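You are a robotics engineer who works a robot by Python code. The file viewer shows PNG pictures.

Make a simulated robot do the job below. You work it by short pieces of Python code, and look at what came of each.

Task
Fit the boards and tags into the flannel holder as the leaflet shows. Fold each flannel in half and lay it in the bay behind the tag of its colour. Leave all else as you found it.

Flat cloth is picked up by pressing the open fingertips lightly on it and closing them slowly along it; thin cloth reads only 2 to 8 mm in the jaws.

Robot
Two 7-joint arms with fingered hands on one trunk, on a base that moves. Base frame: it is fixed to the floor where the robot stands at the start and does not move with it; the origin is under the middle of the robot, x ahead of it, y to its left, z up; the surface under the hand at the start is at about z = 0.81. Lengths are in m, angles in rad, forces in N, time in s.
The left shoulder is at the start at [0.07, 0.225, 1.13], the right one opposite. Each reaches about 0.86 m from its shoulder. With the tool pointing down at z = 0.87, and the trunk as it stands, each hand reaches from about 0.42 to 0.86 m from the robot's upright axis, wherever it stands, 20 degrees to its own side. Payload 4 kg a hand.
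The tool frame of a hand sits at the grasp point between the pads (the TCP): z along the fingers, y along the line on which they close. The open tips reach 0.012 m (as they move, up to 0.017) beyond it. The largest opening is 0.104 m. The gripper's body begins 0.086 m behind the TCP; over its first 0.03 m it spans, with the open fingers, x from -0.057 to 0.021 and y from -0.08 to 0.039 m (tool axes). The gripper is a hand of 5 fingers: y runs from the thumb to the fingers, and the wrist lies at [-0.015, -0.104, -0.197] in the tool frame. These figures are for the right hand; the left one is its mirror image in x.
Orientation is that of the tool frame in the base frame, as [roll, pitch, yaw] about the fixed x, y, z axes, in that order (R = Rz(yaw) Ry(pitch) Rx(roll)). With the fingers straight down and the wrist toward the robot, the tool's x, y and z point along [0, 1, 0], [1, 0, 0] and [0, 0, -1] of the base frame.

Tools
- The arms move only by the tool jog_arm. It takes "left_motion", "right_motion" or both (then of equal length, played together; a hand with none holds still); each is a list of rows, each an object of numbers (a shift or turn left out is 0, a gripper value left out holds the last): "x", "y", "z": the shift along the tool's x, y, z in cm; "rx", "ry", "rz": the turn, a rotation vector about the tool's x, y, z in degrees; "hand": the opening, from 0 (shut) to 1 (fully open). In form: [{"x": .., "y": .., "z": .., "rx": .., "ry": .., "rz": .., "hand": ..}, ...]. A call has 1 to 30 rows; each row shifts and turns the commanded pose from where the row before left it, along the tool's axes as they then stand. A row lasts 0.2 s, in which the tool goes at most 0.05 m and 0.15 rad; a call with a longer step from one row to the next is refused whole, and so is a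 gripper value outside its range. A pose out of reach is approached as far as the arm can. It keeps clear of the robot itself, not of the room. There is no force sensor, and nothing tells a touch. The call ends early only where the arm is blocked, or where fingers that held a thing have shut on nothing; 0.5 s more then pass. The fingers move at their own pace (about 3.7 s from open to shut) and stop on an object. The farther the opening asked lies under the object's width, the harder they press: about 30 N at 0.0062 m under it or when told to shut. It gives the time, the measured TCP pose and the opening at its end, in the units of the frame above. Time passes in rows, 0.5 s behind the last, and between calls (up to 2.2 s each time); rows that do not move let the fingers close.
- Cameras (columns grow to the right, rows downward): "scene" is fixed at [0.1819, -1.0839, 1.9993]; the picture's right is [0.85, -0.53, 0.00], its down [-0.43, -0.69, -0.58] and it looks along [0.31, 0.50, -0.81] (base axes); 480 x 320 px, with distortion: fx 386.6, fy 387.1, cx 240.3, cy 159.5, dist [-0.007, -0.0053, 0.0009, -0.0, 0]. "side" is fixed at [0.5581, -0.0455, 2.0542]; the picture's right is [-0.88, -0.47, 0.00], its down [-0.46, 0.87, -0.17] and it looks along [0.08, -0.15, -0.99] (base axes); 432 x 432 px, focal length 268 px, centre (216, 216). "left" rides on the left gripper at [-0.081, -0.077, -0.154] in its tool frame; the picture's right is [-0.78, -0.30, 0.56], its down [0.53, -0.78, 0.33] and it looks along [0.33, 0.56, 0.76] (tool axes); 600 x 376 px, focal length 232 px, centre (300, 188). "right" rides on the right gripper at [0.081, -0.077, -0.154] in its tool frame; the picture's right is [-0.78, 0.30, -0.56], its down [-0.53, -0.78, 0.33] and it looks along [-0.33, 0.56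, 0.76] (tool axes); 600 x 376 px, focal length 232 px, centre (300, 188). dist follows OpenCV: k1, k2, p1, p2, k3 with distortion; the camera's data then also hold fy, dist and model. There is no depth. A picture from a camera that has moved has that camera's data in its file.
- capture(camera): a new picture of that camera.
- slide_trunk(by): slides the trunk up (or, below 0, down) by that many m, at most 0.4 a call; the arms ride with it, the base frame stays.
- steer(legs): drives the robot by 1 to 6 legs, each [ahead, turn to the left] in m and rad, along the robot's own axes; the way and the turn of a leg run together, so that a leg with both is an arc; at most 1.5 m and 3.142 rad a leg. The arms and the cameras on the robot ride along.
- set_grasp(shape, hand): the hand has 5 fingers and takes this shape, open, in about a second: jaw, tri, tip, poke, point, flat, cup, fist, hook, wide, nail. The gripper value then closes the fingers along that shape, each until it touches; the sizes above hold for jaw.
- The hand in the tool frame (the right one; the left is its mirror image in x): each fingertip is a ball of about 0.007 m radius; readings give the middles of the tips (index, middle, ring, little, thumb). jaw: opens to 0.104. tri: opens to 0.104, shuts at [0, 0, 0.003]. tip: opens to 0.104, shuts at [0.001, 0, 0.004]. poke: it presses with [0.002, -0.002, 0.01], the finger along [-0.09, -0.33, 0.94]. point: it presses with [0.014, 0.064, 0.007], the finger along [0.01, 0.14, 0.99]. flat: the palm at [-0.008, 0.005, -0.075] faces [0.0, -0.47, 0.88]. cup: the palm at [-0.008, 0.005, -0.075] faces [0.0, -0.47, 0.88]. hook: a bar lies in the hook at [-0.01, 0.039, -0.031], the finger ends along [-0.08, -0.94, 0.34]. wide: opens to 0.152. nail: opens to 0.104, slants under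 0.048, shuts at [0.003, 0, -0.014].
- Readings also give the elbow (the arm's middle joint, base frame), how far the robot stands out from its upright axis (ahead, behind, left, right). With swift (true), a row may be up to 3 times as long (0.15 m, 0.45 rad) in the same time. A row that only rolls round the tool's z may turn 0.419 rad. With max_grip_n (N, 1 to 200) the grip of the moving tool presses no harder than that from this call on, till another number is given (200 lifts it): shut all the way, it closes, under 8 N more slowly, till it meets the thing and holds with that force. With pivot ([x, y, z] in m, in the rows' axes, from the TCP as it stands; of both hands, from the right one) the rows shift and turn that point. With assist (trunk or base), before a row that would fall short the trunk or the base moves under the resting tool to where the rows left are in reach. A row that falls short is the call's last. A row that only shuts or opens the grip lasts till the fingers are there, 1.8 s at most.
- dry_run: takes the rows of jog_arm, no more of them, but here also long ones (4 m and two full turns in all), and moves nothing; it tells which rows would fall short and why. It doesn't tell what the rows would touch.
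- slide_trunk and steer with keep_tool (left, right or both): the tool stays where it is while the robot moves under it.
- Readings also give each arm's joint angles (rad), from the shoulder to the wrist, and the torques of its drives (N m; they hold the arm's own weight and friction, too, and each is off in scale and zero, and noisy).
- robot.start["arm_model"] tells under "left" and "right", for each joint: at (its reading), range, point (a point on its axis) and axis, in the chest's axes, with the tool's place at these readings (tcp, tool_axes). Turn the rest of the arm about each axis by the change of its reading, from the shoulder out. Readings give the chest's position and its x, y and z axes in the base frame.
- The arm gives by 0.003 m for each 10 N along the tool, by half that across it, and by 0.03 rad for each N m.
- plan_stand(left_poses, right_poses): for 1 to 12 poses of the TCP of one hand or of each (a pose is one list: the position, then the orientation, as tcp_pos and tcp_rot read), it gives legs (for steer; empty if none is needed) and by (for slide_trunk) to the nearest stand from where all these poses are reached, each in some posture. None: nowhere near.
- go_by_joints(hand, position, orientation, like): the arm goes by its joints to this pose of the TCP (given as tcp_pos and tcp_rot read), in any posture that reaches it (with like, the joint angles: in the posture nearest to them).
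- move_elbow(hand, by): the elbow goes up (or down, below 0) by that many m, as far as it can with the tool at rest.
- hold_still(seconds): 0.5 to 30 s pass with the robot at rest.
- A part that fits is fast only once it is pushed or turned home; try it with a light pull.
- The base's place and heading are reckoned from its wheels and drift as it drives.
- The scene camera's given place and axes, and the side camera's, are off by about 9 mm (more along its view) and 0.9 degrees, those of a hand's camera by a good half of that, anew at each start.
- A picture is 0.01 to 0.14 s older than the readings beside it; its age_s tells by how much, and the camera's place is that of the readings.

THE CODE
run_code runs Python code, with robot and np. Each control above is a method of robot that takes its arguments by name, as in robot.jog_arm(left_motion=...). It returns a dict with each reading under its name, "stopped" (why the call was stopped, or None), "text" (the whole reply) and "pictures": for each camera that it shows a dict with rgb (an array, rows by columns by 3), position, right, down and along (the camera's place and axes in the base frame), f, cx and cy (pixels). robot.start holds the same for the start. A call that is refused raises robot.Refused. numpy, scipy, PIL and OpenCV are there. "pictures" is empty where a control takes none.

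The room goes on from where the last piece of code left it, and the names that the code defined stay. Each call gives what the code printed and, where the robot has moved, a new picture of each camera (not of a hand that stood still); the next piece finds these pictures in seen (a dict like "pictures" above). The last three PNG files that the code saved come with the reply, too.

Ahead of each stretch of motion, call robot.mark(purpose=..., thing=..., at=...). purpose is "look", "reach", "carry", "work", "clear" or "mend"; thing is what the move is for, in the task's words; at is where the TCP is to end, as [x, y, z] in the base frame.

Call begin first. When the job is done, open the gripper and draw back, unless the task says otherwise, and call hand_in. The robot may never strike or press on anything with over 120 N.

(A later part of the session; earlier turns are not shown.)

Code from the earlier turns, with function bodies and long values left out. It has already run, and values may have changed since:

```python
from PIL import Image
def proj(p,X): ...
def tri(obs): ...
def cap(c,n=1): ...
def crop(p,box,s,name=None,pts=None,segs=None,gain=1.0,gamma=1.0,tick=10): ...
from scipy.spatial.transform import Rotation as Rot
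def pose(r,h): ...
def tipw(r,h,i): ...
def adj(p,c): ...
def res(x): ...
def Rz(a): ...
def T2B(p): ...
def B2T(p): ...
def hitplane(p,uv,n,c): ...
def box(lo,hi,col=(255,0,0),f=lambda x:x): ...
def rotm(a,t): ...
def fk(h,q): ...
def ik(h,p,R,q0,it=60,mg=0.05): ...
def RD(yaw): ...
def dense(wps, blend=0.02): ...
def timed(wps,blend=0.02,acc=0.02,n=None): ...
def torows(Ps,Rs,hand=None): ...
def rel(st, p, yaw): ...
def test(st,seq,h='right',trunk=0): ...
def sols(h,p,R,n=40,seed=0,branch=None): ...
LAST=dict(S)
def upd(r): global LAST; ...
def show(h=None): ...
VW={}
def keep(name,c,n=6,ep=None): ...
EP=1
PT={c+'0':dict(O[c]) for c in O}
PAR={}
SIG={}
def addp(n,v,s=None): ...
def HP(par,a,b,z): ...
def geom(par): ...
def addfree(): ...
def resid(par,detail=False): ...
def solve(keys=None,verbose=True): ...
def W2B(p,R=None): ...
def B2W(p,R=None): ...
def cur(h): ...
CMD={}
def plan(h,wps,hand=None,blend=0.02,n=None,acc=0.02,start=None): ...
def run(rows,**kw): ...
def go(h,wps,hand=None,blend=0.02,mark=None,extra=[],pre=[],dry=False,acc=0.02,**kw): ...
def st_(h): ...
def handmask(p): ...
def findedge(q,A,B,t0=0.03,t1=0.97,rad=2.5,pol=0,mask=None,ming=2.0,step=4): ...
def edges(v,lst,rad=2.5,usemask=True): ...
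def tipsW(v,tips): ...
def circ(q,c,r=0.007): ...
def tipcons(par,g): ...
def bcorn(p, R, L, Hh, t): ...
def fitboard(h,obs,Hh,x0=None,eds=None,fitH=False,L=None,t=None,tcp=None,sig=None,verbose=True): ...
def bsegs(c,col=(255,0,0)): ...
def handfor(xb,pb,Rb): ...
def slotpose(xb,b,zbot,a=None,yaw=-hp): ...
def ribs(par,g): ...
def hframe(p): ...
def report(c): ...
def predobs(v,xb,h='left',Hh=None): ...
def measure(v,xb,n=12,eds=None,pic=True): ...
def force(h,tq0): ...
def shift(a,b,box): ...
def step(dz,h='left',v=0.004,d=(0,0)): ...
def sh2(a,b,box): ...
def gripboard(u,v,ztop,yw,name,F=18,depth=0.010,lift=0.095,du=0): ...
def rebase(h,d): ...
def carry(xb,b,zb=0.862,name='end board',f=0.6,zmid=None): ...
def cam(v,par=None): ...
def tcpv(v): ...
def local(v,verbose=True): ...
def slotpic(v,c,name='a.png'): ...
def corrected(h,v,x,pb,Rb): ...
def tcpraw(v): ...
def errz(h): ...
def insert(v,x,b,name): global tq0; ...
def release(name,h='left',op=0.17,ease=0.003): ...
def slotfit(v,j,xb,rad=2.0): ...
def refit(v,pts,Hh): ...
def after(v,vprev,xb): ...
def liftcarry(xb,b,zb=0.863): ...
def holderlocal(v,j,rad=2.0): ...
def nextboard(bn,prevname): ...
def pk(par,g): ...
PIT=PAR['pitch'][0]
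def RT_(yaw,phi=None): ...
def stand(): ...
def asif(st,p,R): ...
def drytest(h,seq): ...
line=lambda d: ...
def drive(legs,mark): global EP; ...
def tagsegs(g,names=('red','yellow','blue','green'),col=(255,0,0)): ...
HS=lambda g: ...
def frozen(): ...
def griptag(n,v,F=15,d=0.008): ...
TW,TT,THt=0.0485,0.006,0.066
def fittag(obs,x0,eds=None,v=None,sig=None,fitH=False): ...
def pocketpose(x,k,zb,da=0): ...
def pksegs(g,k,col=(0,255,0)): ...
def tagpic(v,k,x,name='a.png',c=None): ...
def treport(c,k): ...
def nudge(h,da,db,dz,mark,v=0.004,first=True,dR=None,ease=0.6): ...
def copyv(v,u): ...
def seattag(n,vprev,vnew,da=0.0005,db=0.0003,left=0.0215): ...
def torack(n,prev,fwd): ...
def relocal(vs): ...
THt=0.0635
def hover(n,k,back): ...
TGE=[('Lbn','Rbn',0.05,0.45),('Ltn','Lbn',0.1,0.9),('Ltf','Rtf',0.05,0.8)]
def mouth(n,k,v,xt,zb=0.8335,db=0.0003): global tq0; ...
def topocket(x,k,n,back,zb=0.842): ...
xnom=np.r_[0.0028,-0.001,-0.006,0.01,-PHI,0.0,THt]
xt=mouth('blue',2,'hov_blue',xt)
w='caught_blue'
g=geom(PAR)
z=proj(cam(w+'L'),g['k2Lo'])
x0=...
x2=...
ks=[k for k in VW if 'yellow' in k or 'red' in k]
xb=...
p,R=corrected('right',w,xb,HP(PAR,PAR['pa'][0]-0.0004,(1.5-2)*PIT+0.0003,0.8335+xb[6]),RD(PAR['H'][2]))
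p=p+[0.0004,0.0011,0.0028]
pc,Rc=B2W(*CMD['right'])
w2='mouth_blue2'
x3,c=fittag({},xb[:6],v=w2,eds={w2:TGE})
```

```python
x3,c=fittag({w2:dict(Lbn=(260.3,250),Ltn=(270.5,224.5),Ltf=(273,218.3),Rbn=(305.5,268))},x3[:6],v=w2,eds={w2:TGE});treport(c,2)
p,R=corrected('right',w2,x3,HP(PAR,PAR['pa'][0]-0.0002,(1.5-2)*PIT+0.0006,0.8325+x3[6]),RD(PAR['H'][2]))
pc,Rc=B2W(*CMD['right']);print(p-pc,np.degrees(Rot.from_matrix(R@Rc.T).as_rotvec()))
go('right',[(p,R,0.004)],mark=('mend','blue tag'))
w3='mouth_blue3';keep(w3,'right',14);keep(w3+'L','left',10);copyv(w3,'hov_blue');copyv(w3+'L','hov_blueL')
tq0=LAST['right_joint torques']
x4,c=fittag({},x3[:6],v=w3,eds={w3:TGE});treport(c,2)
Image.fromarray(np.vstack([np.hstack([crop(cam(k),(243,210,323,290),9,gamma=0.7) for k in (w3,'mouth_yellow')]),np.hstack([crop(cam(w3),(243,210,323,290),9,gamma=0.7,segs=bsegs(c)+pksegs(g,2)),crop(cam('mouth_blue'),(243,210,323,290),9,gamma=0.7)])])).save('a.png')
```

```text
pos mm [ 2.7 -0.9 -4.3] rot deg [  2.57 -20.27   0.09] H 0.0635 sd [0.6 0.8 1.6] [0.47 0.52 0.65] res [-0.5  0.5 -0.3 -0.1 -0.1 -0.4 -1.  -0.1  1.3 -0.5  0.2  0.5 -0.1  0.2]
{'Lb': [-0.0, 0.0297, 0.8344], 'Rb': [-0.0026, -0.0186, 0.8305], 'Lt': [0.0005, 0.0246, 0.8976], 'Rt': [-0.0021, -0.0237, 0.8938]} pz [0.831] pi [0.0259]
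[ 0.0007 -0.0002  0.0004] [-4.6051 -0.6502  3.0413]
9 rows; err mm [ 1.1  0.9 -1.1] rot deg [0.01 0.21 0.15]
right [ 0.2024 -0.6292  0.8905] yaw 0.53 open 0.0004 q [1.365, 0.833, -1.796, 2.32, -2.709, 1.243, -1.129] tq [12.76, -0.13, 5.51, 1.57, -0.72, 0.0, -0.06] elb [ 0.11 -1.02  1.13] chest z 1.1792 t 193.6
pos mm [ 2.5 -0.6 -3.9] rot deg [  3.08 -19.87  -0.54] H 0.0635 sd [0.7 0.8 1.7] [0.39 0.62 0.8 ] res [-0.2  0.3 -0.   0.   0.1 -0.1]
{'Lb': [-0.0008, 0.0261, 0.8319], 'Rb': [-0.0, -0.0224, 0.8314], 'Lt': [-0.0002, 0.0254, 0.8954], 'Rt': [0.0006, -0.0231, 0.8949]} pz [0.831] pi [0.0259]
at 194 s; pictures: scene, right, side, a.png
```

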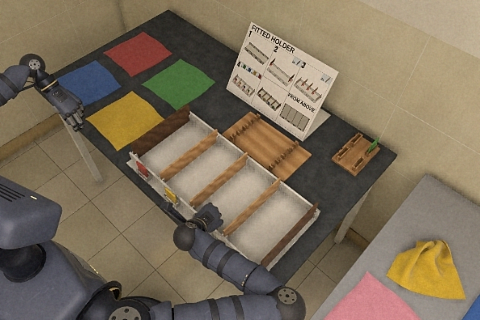

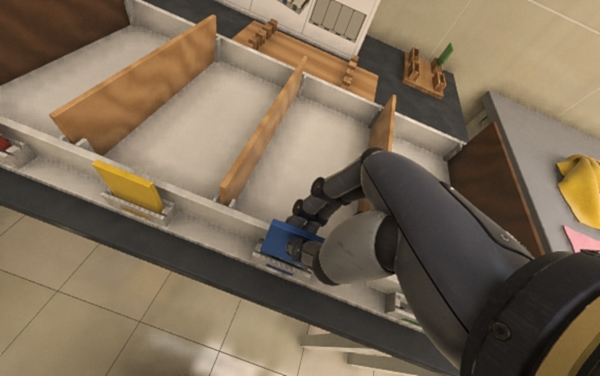

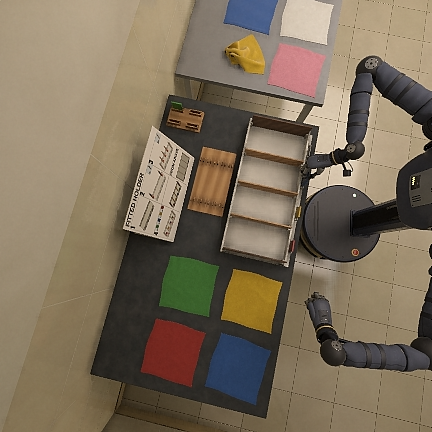

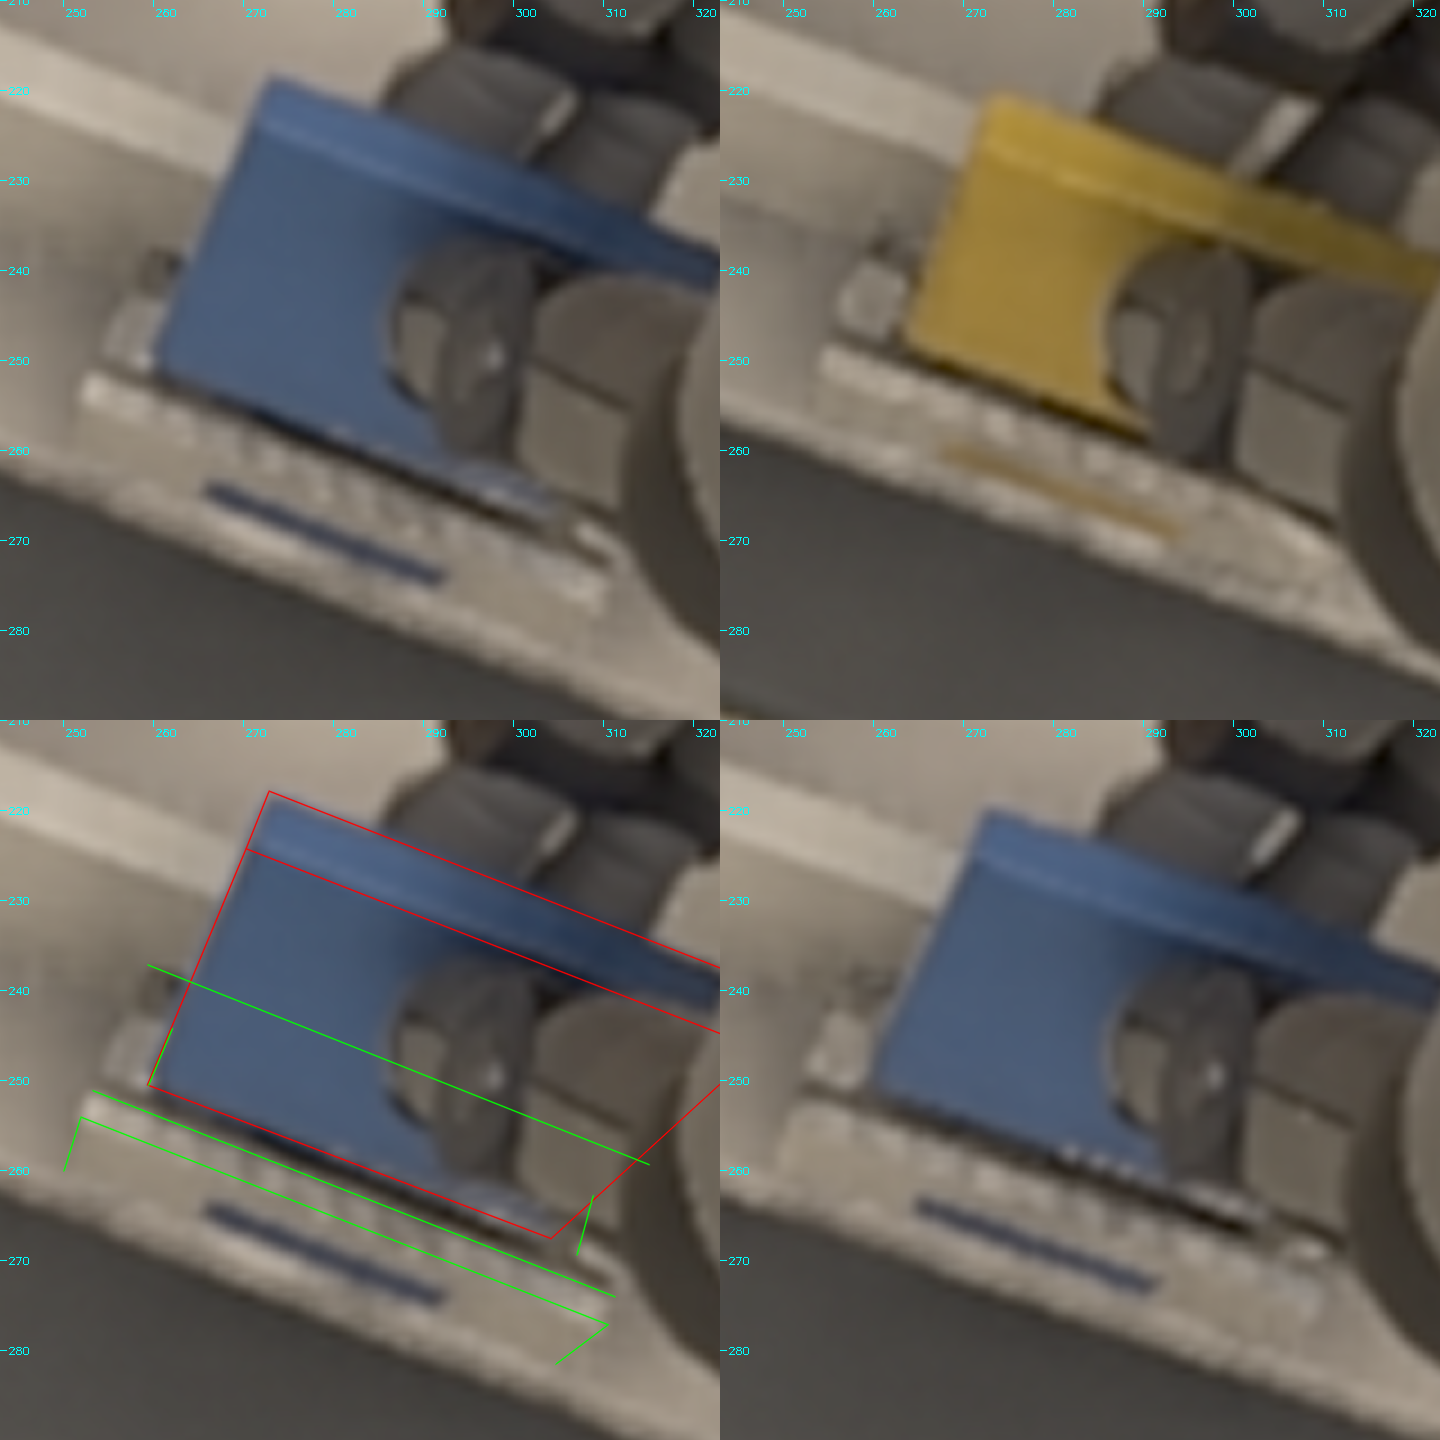

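```python
ok=seattag('blue','mouth_blue3','in_blue',da=-0.0006,db=-0.0008,left=0.0205)
print(ok,cur('right')[0])
w='in_blue' if ok else 'in_bluea'
Image.fromarray(np.hstack([crop(cam('mouth_blue3'),(243,210,323,290),8,gamma=0.8),crop(cam(w),(243,210,323,290),8,gamma=0.8)])).save('a.png')
```

```text
3 rows; err mm [ 1.3  0.2 -1.1] rot deg [-0.04  0.21  0.15]
right [ 0.2021 -0.6307  0.8825] yaw 0.53 open 0.0004 q [1.347, 0.834, -1.806, 2.311, -2.735, 1.234, -1.124] tq [11.95, -0.29, 5.7, 1.94, -0.84, -0.08, -0.03] elb [ 0.11 -1.02  1.12] chest z 1.1792 t 194.4
in-hand shift (array([-0.05, -0.14]), 0.98) give 0.0 [ 0.3 -0.6  0.4]
5 rows; err mm [ 1.7  0.2 -0.1] rot deg [0.02 0.11 0.11]
right [ 0.2025 -0.6307  0.867 ] yaw 0.49 open 0.0004 q [1.325, 0.824, -1.84, 2.285, -2.786, 1.211, -1.1] tq [10.58, 0.13, 4.94, 1.91, -0.65, -0.13, -0.09] elb [ 0.11 -1.02  1.12] chest z 1.1801 t 195.7
in-hand shift (array([-0.07, -0.51]), 0.925) give 1.000000000000112 [ 0.9 -0.4  2.4]
True [ 0.2025 -0.6307  0.867 ]
at 196 s; pictures: scene, right, side, a.png
```

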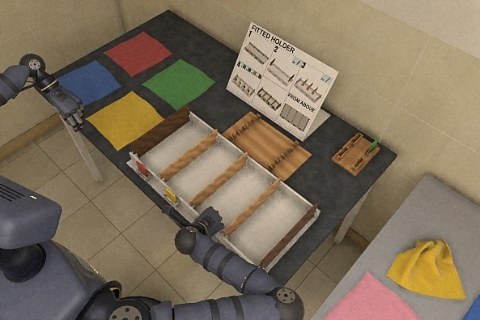

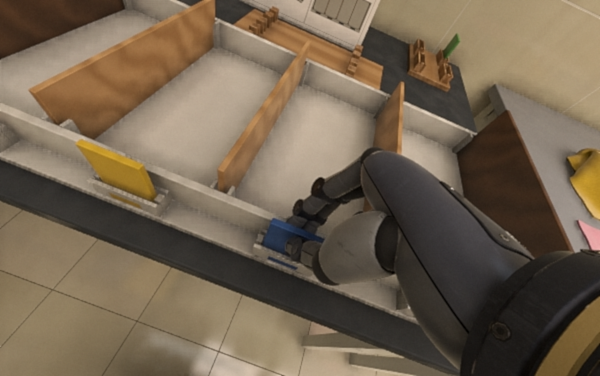

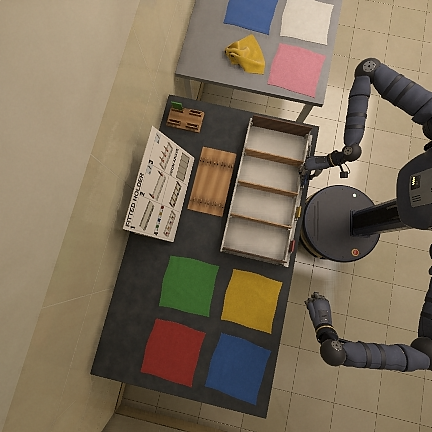

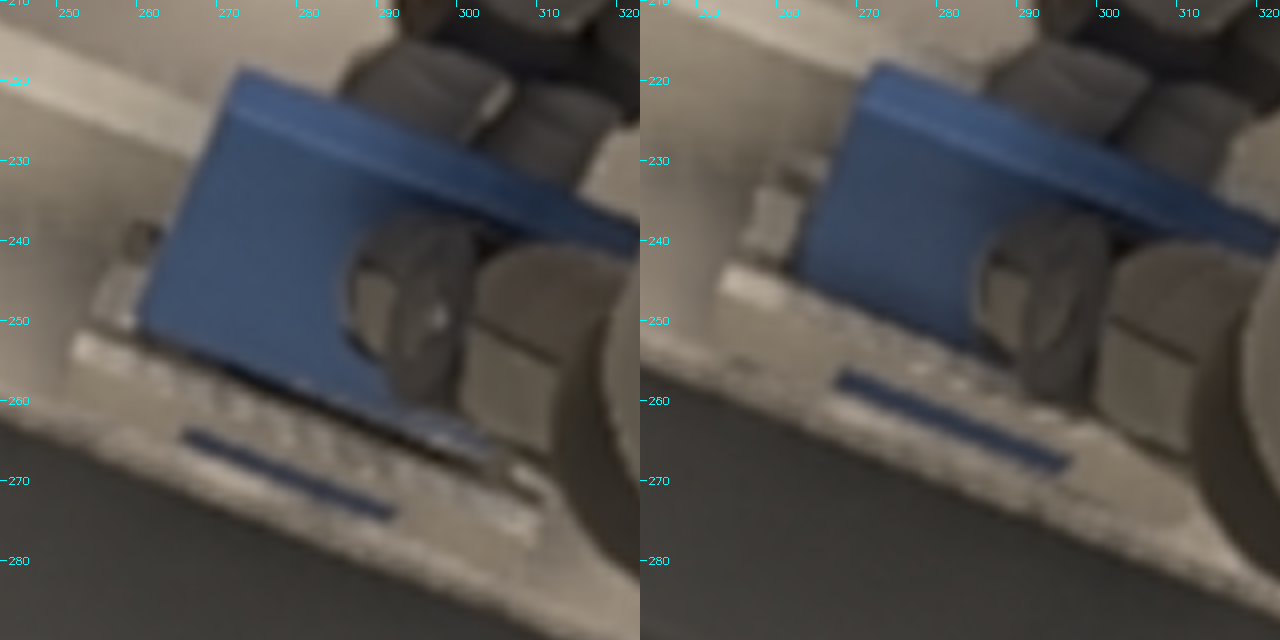

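```python
nudge('right',0,0,-0.003,('work','blue tag'));print(errz('right'),force('right',tq0),cur('right')[0])
print(stand())
torack('green','blue',0.368);print(stand())
```

```text
1 rows; err mm [1.8 0.2 2.4] rot deg [0.14 0.   0.13]
right [ 0.2026 -0.6307  0.8665] yaw 0.5 open 0.0006 q [1.321, 0.824, -1.84, 2.283, -2.793, 1.208, -1.1] tq [9.25, 0.54, 3.29, 1.56, -0.07, -0.05, -0.17] elb [ 0.11 -1.02  1.12] chest z 1.1802 t 196.2
2.430199110540432 [1.7 0.2 5.7] [ 0.2026 -0.6307  0.8665]
[-0.2608 -0.6185  0.169 ]
17 rows; err mm [ 1.1 -0.1 -0.9] rot deg [-0.19 -0.01  0.07]
right [ 0.4985 -0.9108  0.9591] yaw -89.29 open 0.0241 q [1.518, 0.667, -1.62, 1.112, -2.302, 1.6, -0.815] tq [18.05, -0.48, 5.14, -0.28, -1.0, 0.09, 0.0] elb [ 0.15 -0.97  1.16] chest z 1.1796 t 201.0
stand [ 0.1001 -0.5574] 10.04 t 203.4
4 rows; err mm [ 1.3 -0.3 -1.1] rot deg [-0.3  -0.01 -0.14]
right [ 0.8691 -0.8495  0.9109] yaw -89.51 open 0.0241 q [1.442, 0.628, -1.637, 1.021, -2.325, 1.511, -0.789] tq [19.56, 0.59, 4.81, -0.21, -0.8, 0.28, -0.01] elb [ 0.51 -0.89  1.14] chest z 1.1796 t 204.7
[ 0.1019 -0.5571  0.1749]
at 205 s; pictures: scene, right, left, side, a.png
```

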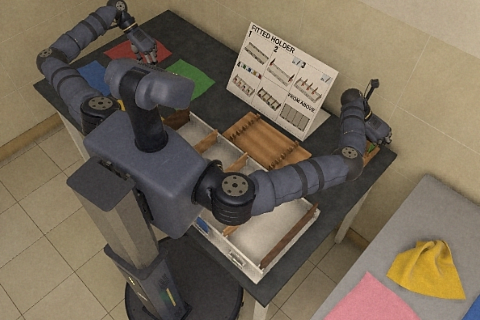

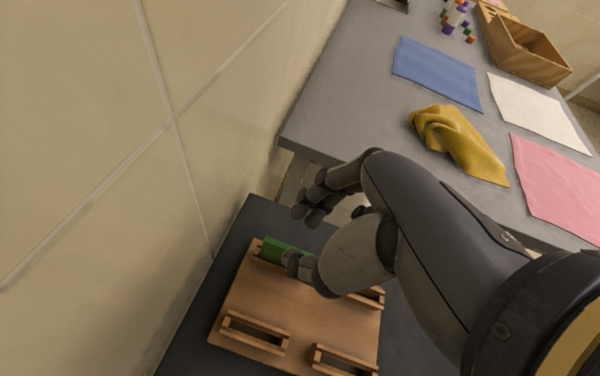

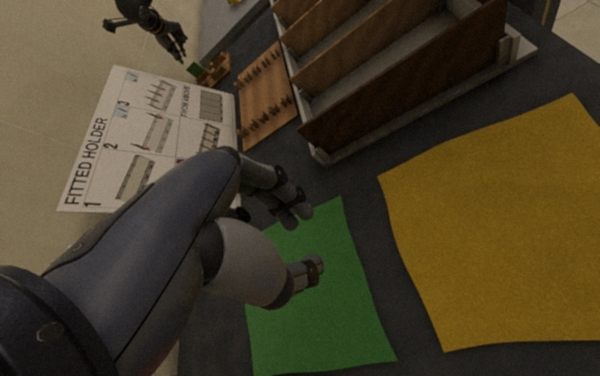

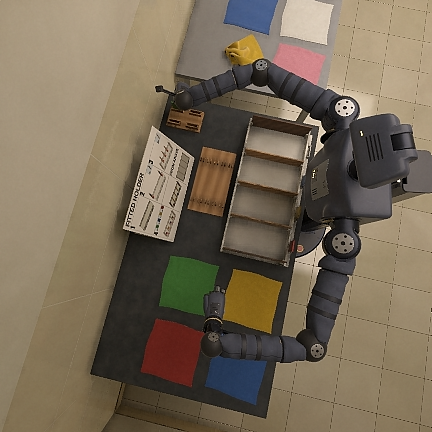

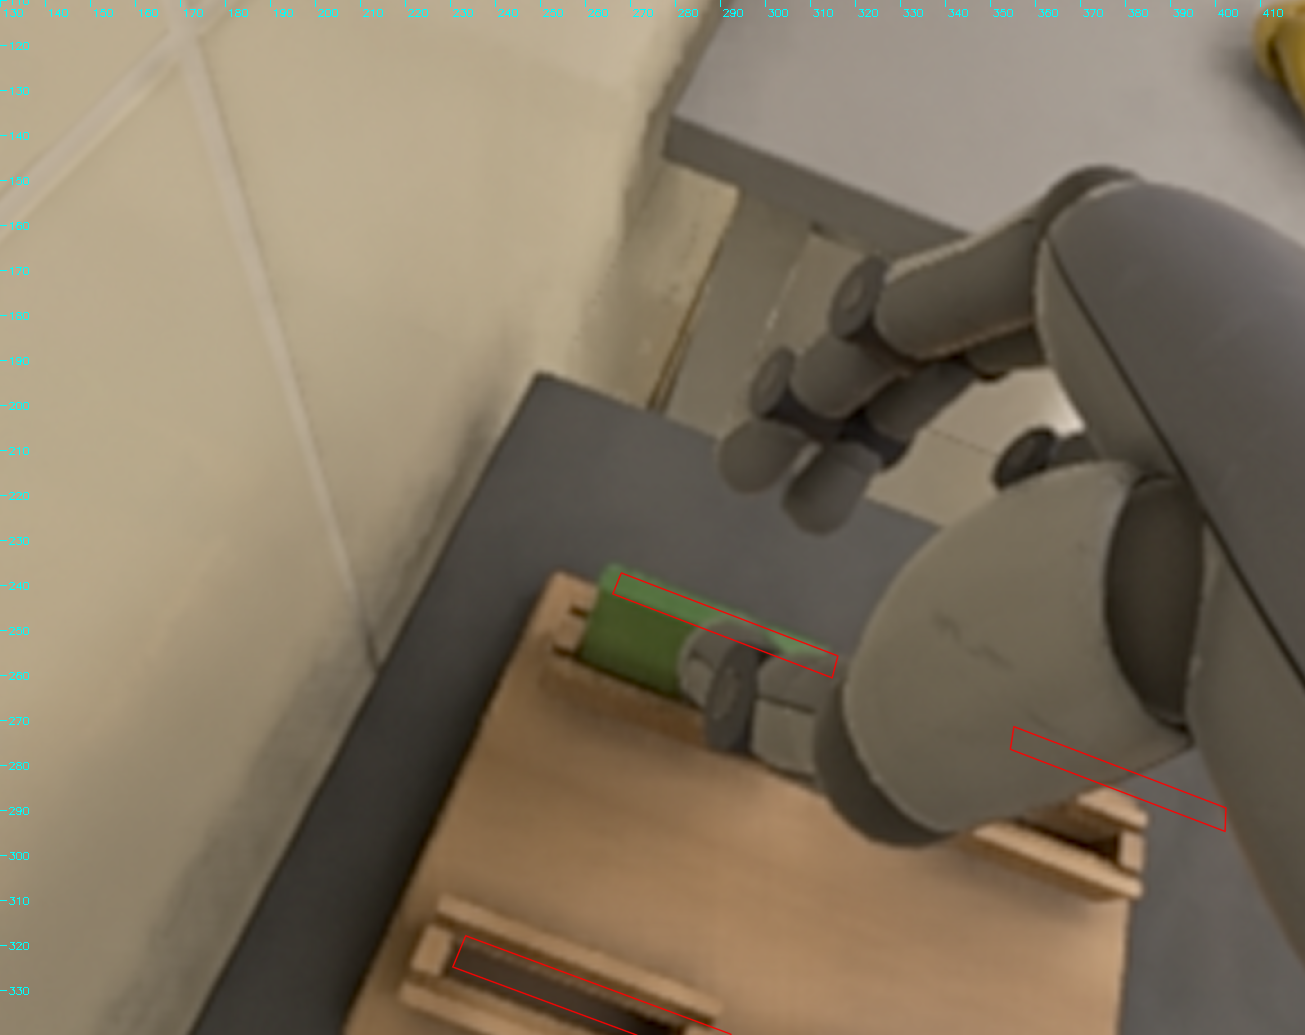

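```python
print(PT['rack_blue']);print(PT['rack_yellow'])
g=geom(PAR);q=cam('rack_green')
print({k:np.round(proj(q,g[k]),1) for k in g if k.startswith('green') or k in('tFR','kFL','kFR','kNL','kNR')})
crop(q,(235,180,325,270),12,'a.png',gamma=0.7)
```

```text
{'blueFL': (263, 243.5), 'blueFR': (265, 238.5), 'greenFL': (287.3, 185), 'greenFR': (289.3, 180.5), 'tFR': (268.3, 158.3), 'kFL': (238.3, 270.5)}
{'greenFL': (172.2, 205), 'greenFR': (176.3, 200), 'greenNL': (223.5, 226), 'greenNR': (226, 221), 'yellowFL': (263.7, 241), 'yellowFR': (266, 235.7), 'blueNL': (179.5, 304), 'blueNR': (182.5, 297.3), 'tFR': (190.5, 168.5)}
{'kFR': array([258.2, 237.4]), 'kNL': array([373.9, 404.1]), 'kNR': array([385.9, 290.7]), 'tFR': array([251.9, 193.4]), 'kFL': array([207.9, 340.3]), 'greenFL': array([266.1, 241.9]), 'greenFR': array([268. , 237.2]), 'greenFC': array([267. , 239.5]), 'greenNL': array([314.8, 260.5]), 'greenNR': array([316.1, 255.7]), 'greenNC': array([315.4, 258.1])}
at 205 s; pictures: a.png
```

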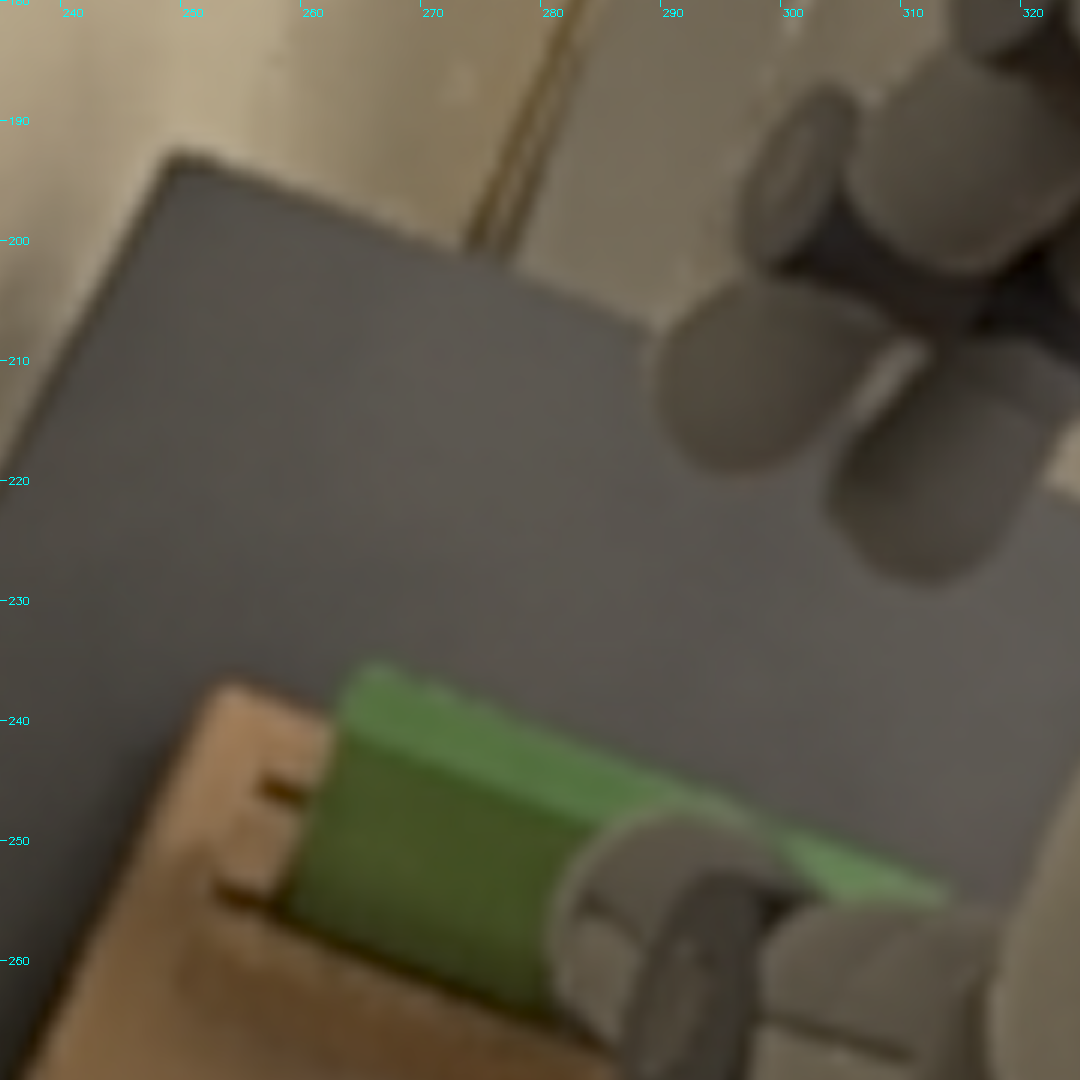

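```python
v='rack_green';PT[v]=dict(greenFL=(262.8,240.2),greenFR=(265.2,234.8),greenNR=(314.3,254),tFR=(249.3,192))
SIG['e%d'%EP][2]=0.004;relocal([v]);print(tcpraw(v)[0]-tcpv(v)[0])
CMD.pop('right')
s=stand();st=s+[-0.40*np.cos(s[2]),-0.40*np.sin(s[2]),0];print(st)
P3=HP(PAR,PAR['pa'][0],-1.5*PIT,0.897)
for bk in(-0.37,-0.39,-0.405):
    st=s+[bk*np.cos(s[2]),bk*np.sin(s[2]),0]
    print(bk,drytest('right',[(st,P3,RT_(0.0)),(st,P3-[0,0,0.033],RT_(0.0))]))
```

```text
e [ 0.0117 -0.0024 -0.0191] [('rack_green', array([-0. ,  0. , -0.3, -0. ,  0.3, -0.3]), {'greenNR': [-1.0, -0.3]})]
[ 0.     -0.      0.0003]
[-0.2949 -0.625   0.1739]
-0.37 every row is in reach
-0.39 every row is in reach
-0.405 every row is in reach
at 205 s; pictures: scene, side
```

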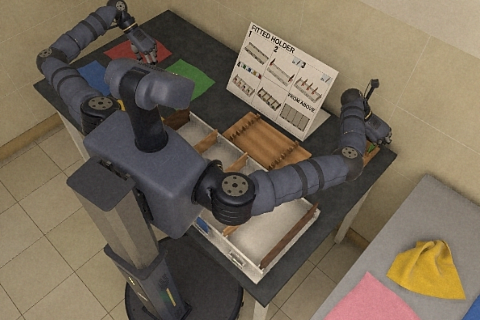

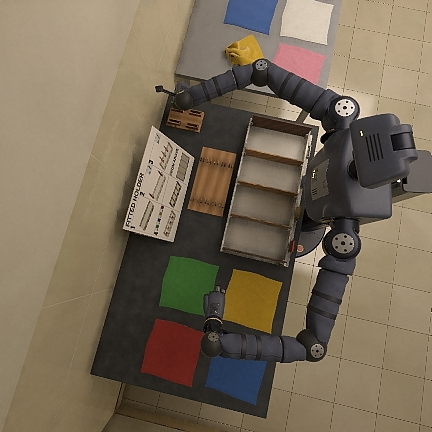

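```python
if griptag('green','rack_green'): hover('green',3,-0.40)
print(stand())
```

```text
6 rows; err mm [ 0.1  0.7 -0.5] rot deg [0.29 0.24 0.1 ]
right [ 0.8679 -0.8486  0.8693] yaw -89.27 open 0.0008 q [1.375, 0.595, -1.646, 0.949, -2.334, 1.431, -0.77] tq [19.01, 0.19, 4.87, -0.13, -0.76, 0.17, -0.04] elb [ 0.51 -0.88  1.12] chest z 1.1796 t 207.8
[[0.0085, 0.0058, 0.0044], [-0.0087, 0.0059, 0.0027], [-0.0252, -0.0075, -0.0621], [-0.0365, -0.0076, -0.0673], [0.0, -0.0106, 0.0031]]
6 rows; err mm [-0.5  0.3  0.2] rot deg [0.29 0.24 0.21]
right [ 0.8572 -0.8489  0.955 ] yaw -89.16 open 0.0008 q [1.513, 0.681, -1.62, 1.119, -2.297, 1.59, -0.813] tq [18.04, -0.69, 5.23, -0.66, -0.79, 0.17, -0.09] elb [ 0.5  -0.91  1.16] chest z 1.1796 t 209.4
[[0.0085, 0.0058, 0.0044], [-0.0091, 0.006, 0.005], [-0.0253, -0.0057, -0.0653], [-0.0366, -0.006, -0.0715], [0.0, -0.0106, 0.0031]]
stand [-0.2886 -0.6284] 10.7 t 212.0
18 rows; err mm [-2.1 -0.5  0.3] rot deg [-0.11 -0.06 -0.22]
right [ 0.1979 -0.7862  0.8972] yaw 0.32 open 0.0006 q [1.318, 1.395, -1.714, 2.316, -2.517, 0.806, -1.541] tq [8.21, 1.49, 5.92, 1.77, -0.67, -0.3, -0.03] elb [-0.05 -1.14  1.16] chest z 1.1796 t 216.0
[-0.29   -0.6287  0.1867]
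at 216 s; pictures: scene, right, left, side, a.png, b.png
```

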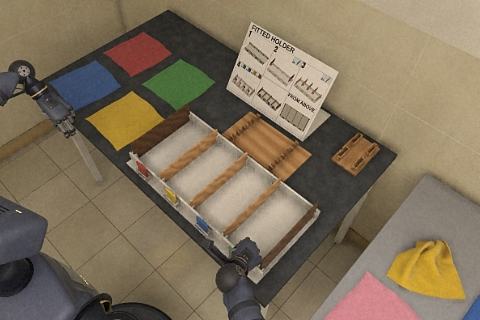

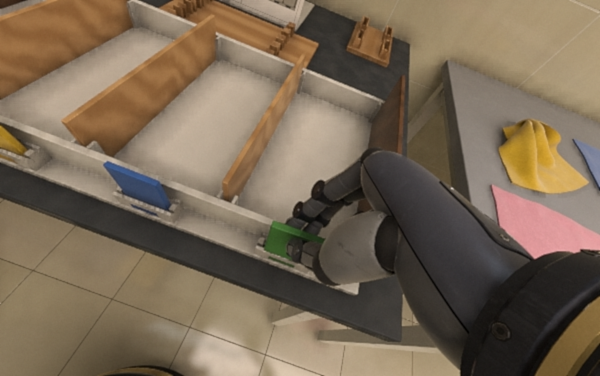

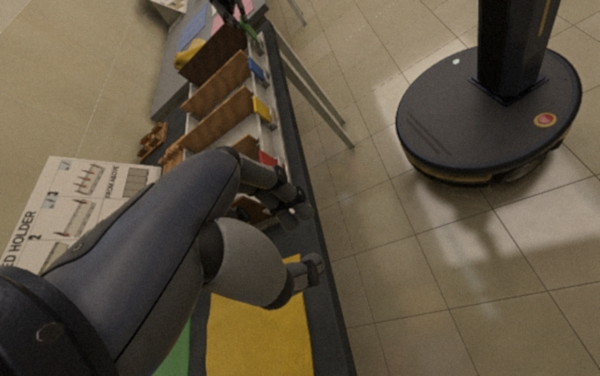

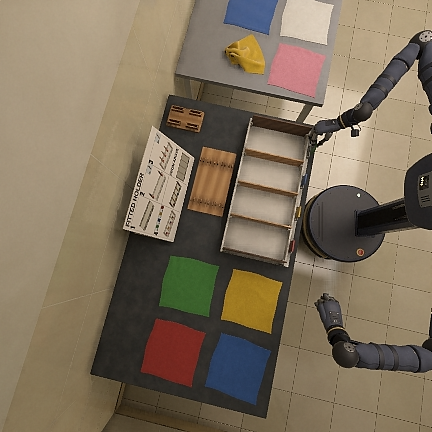

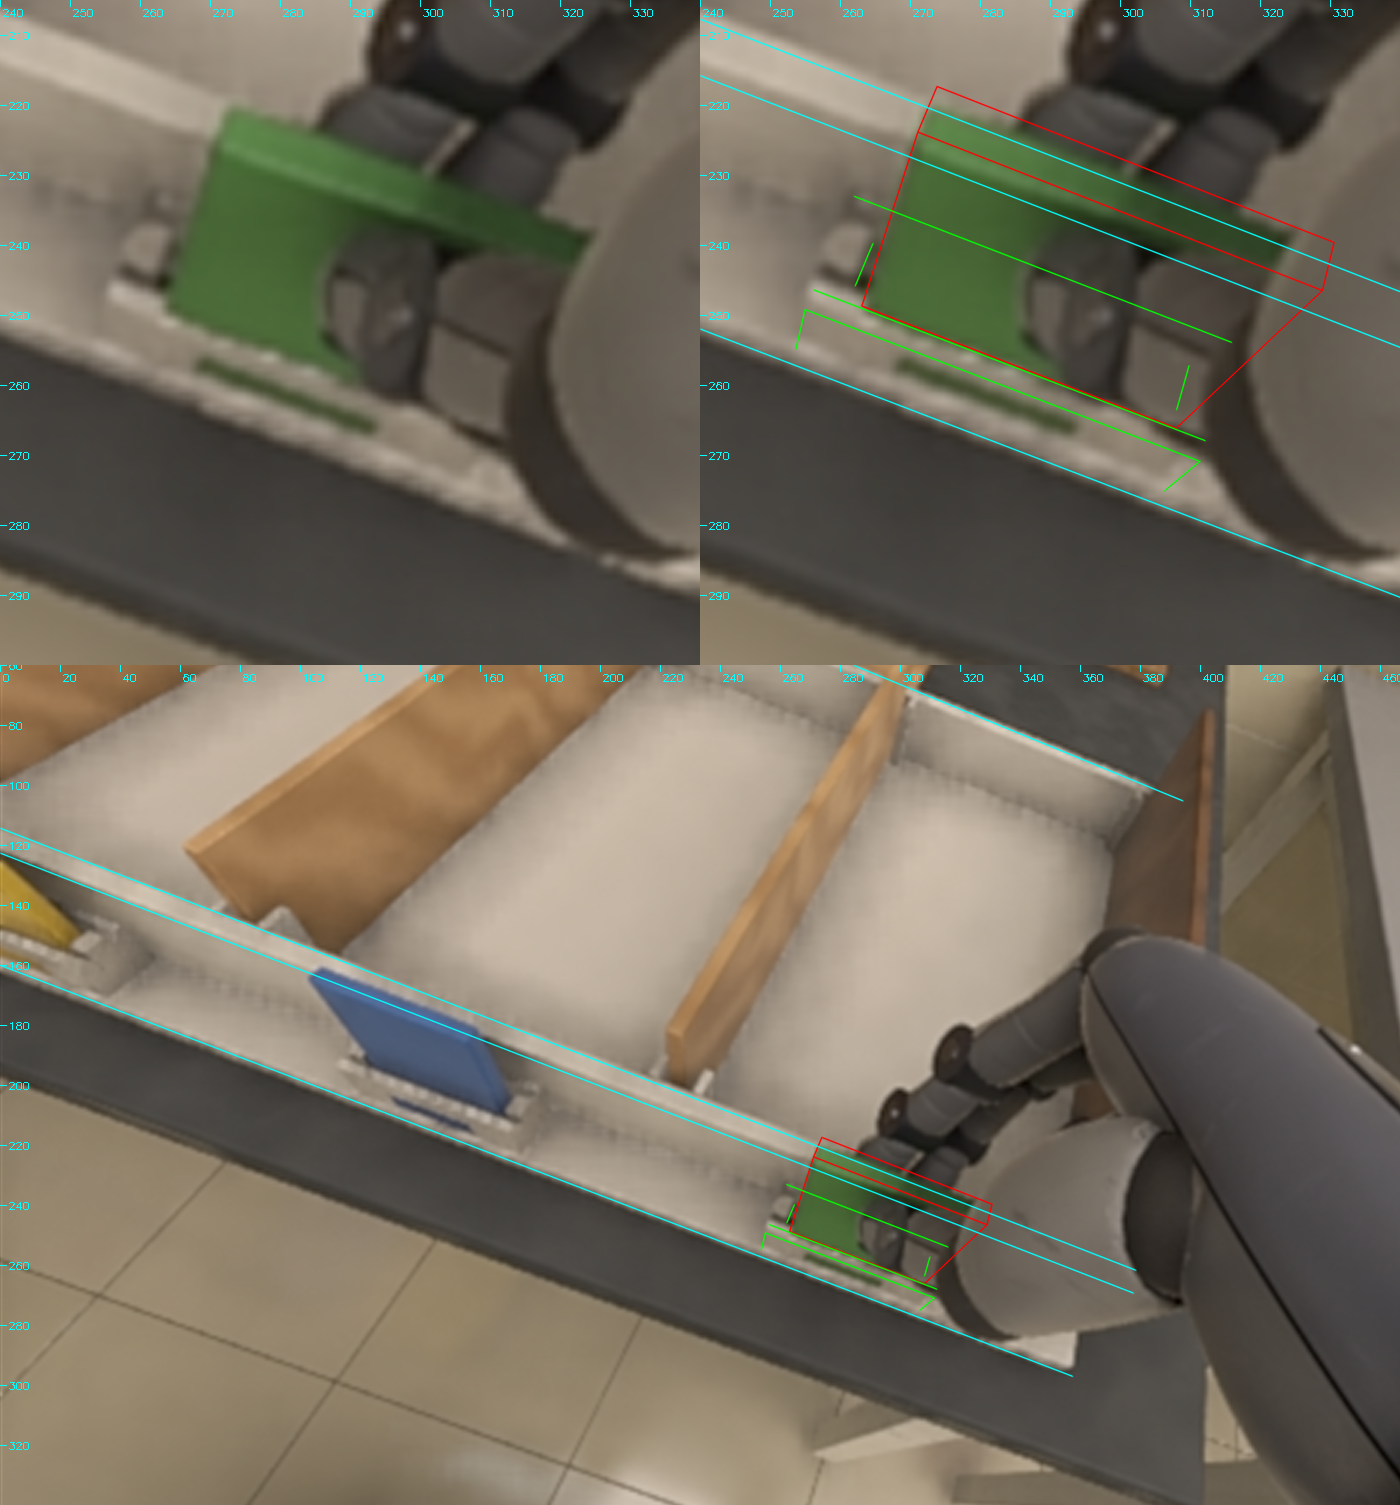

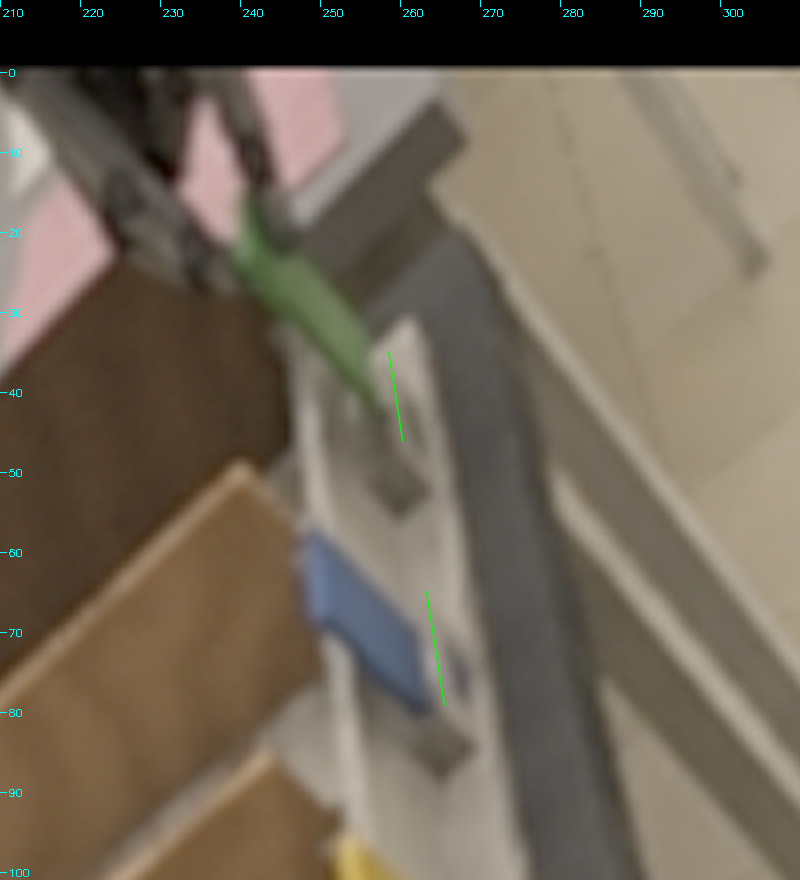

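```python
v='hov_green'
PT[v]=dict(k3Lo=(255.2,247.6),k3Lfi=(262.7,244.5),k3Lbi=(264.7,238.3),k2Lo=(112.8,193.3),k2Ro=(170,214.3),hFR=(358,294.3))
PT[v+'L']=dict(k3Lo=(260,47.5),k2Lo=(265.3,80),hFR=(261.3,30))
relocal([v,v+'L'])
edges(v,[('hWiL','hWiR',0.55,0.8),('hBL','hBR',0.55,0.95)],rad=1.5); edges(v+'L',[('hFL','hFR',0.15,0.95)],rad=1.5); relocal([v,v+'L'])
xt,c=fittag({v:dict(Lbn=(263.3,249.7),Ltn=(270.7,226),Ltf=(273,219.7)),v+'L':dict(Lbn=(256.5,42))},xnom[:6],v=v,eds={v:TGE}); treport(c,3)
tagpic(v,3,xt)
```

```text
e [ 0.0121 -0.0022 -0.0223] [('hov_green', array([ 0.1,  0.1,  0.3,  0.9,  0.1, -0.2]), {}), ('hov_greenL', array([-0.1, -0.1,  0.2, -0.5, -0.1, -0.3]), {})]
e [ 0.0159 -0.0014 -0.0266] [('hov_green', array([-0.2,  0.1,  0.2,  0.8,  0.6,  0.4]), {'k2Lo': [-1.4, 0.1], 'k2Ro': [0.1, 1.2]}), ('hov_greenL', array([ 0.2, -0.1,  0.4, -1. , -0.9,  0.4]), {'hFL-hFR': [0.11, 0.67]})]
pos mm [ 2.6 -2.5 -5.9] rot deg [ -0.16 -22.3   -1.92] H 0.0635 sd [0.6 0.7 1.4] [0.34 0.53 0.76] res [-0.2  0.2 -0.6  0.7 -0.3  0.1  2.5  0.2 -0.   0.2  0.3  0.   0.8 -0.2]
{'Lb': [-0.0087, 0.023, 0.8401], 'Rb': [-0.0078, -0.0254, 0.8405], 'Lt': [-0.0099, 0.0235, 0.9036], 'Rt': [-0.009, -0.025, 0.904]} pz [0.831] pi [0.0259]
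at 216 s; pictures: a.png
```

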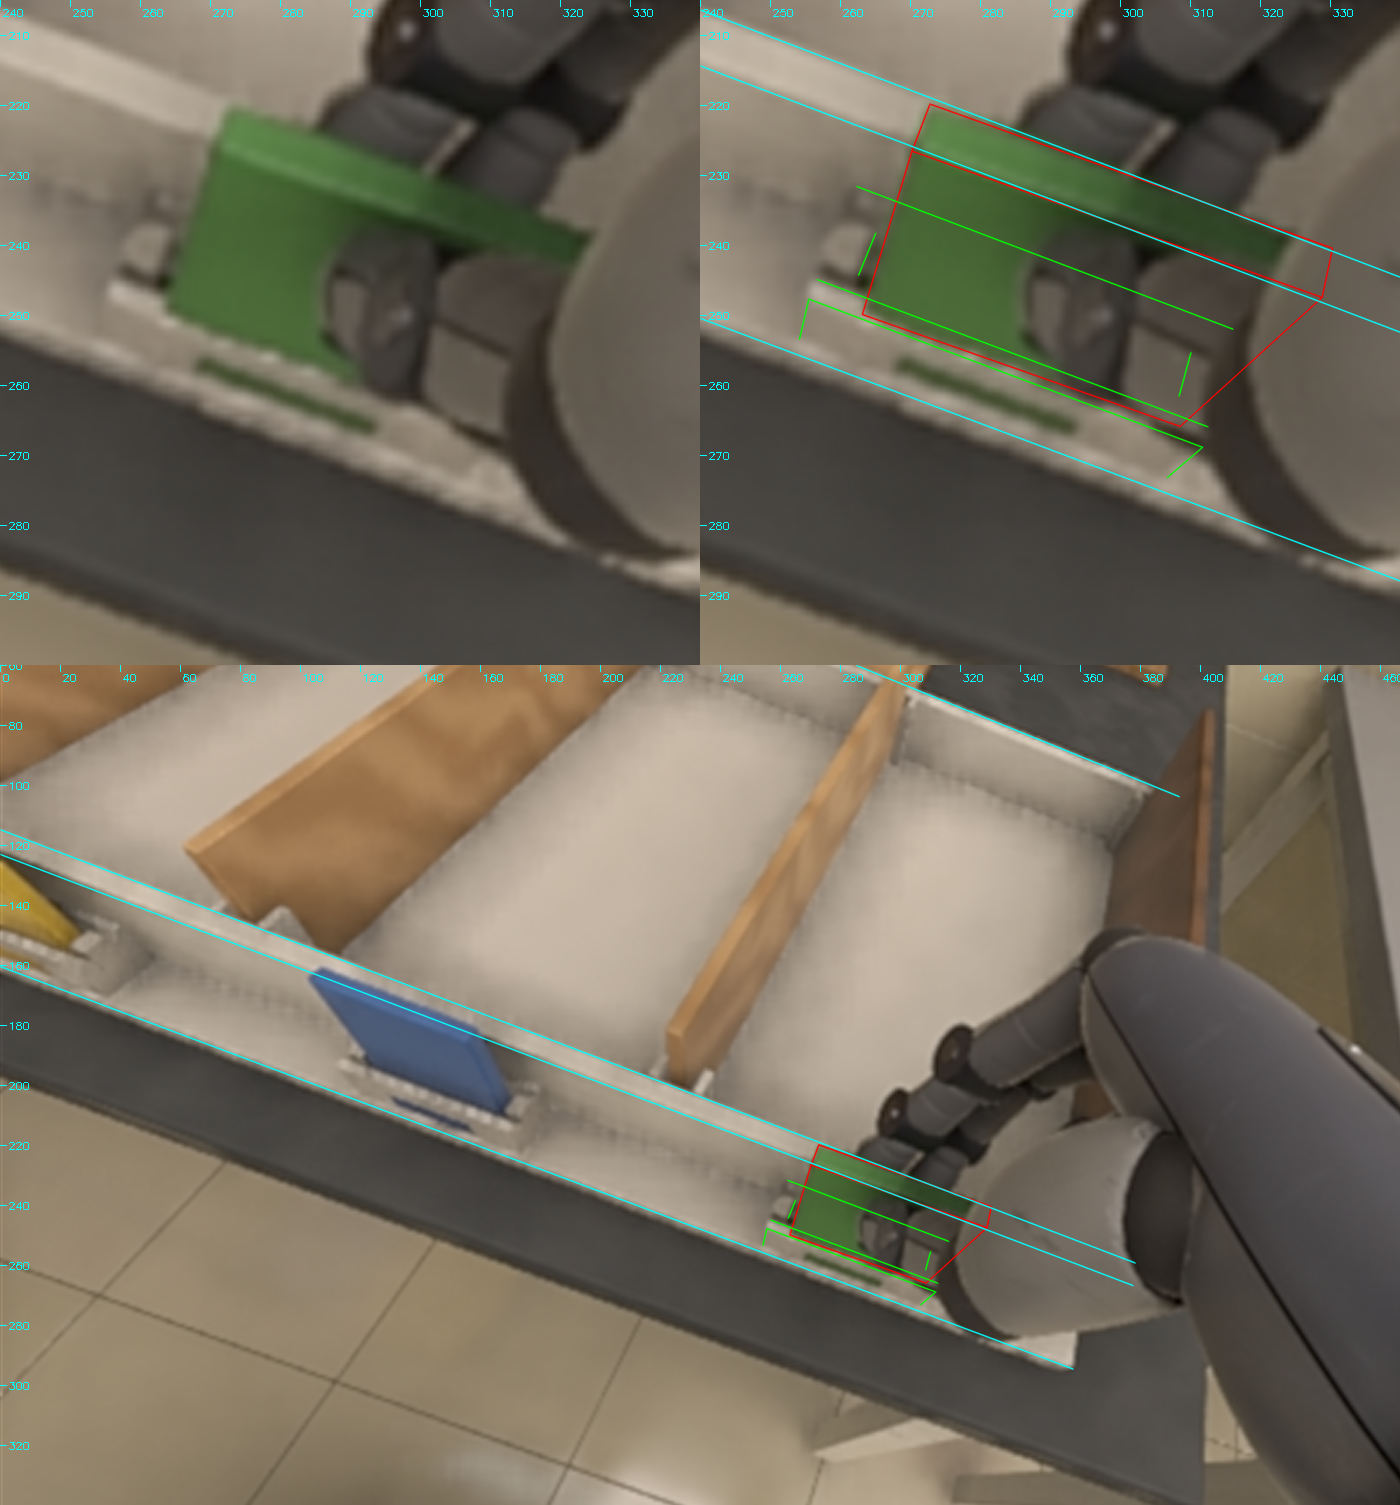

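```python
xt=mouth('green',3,'hov_green',xt,db=0.0007)
```

```text
3 rows; err mm [-0.9 -0.8  0.9] rot deg [ 0.22 -0.36  0.02]
right [ 0.2068 -0.7853  0.891 ] yaw -0.99 open 0.0004 q [1.382, 1.365, -1.791, 2.271, -2.508, 0.782, -1.515] tq [8.41, 1.18, 6.13, 1.7, -0.68, -0.41, -0.02] elb [-0.04 -1.13  1.16] chest z 1.1794 t 216.9
pos mm [ 2.2 -2.  -4.9] rot deg [  1.78 -20.78  -4.03] H 0.0635 sd [0.8 1.  2.1] [0.46 0.68 0.81] res [-0.6  0.6 -0.1  0.1  0.3 -0.2]
{'Lb': [-0.0008, 0.0266, 0.8339], 'Rb': [0.0014, -0.0218, 0.8323], 'Lt': [0.0005, 0.0246, 0.8974], 'Rt': [0.0027, -0.0238, 0.8958]} pz [0.831] pi [0.0259]
at 217 s; pictures: scene, right, side, a.png
```

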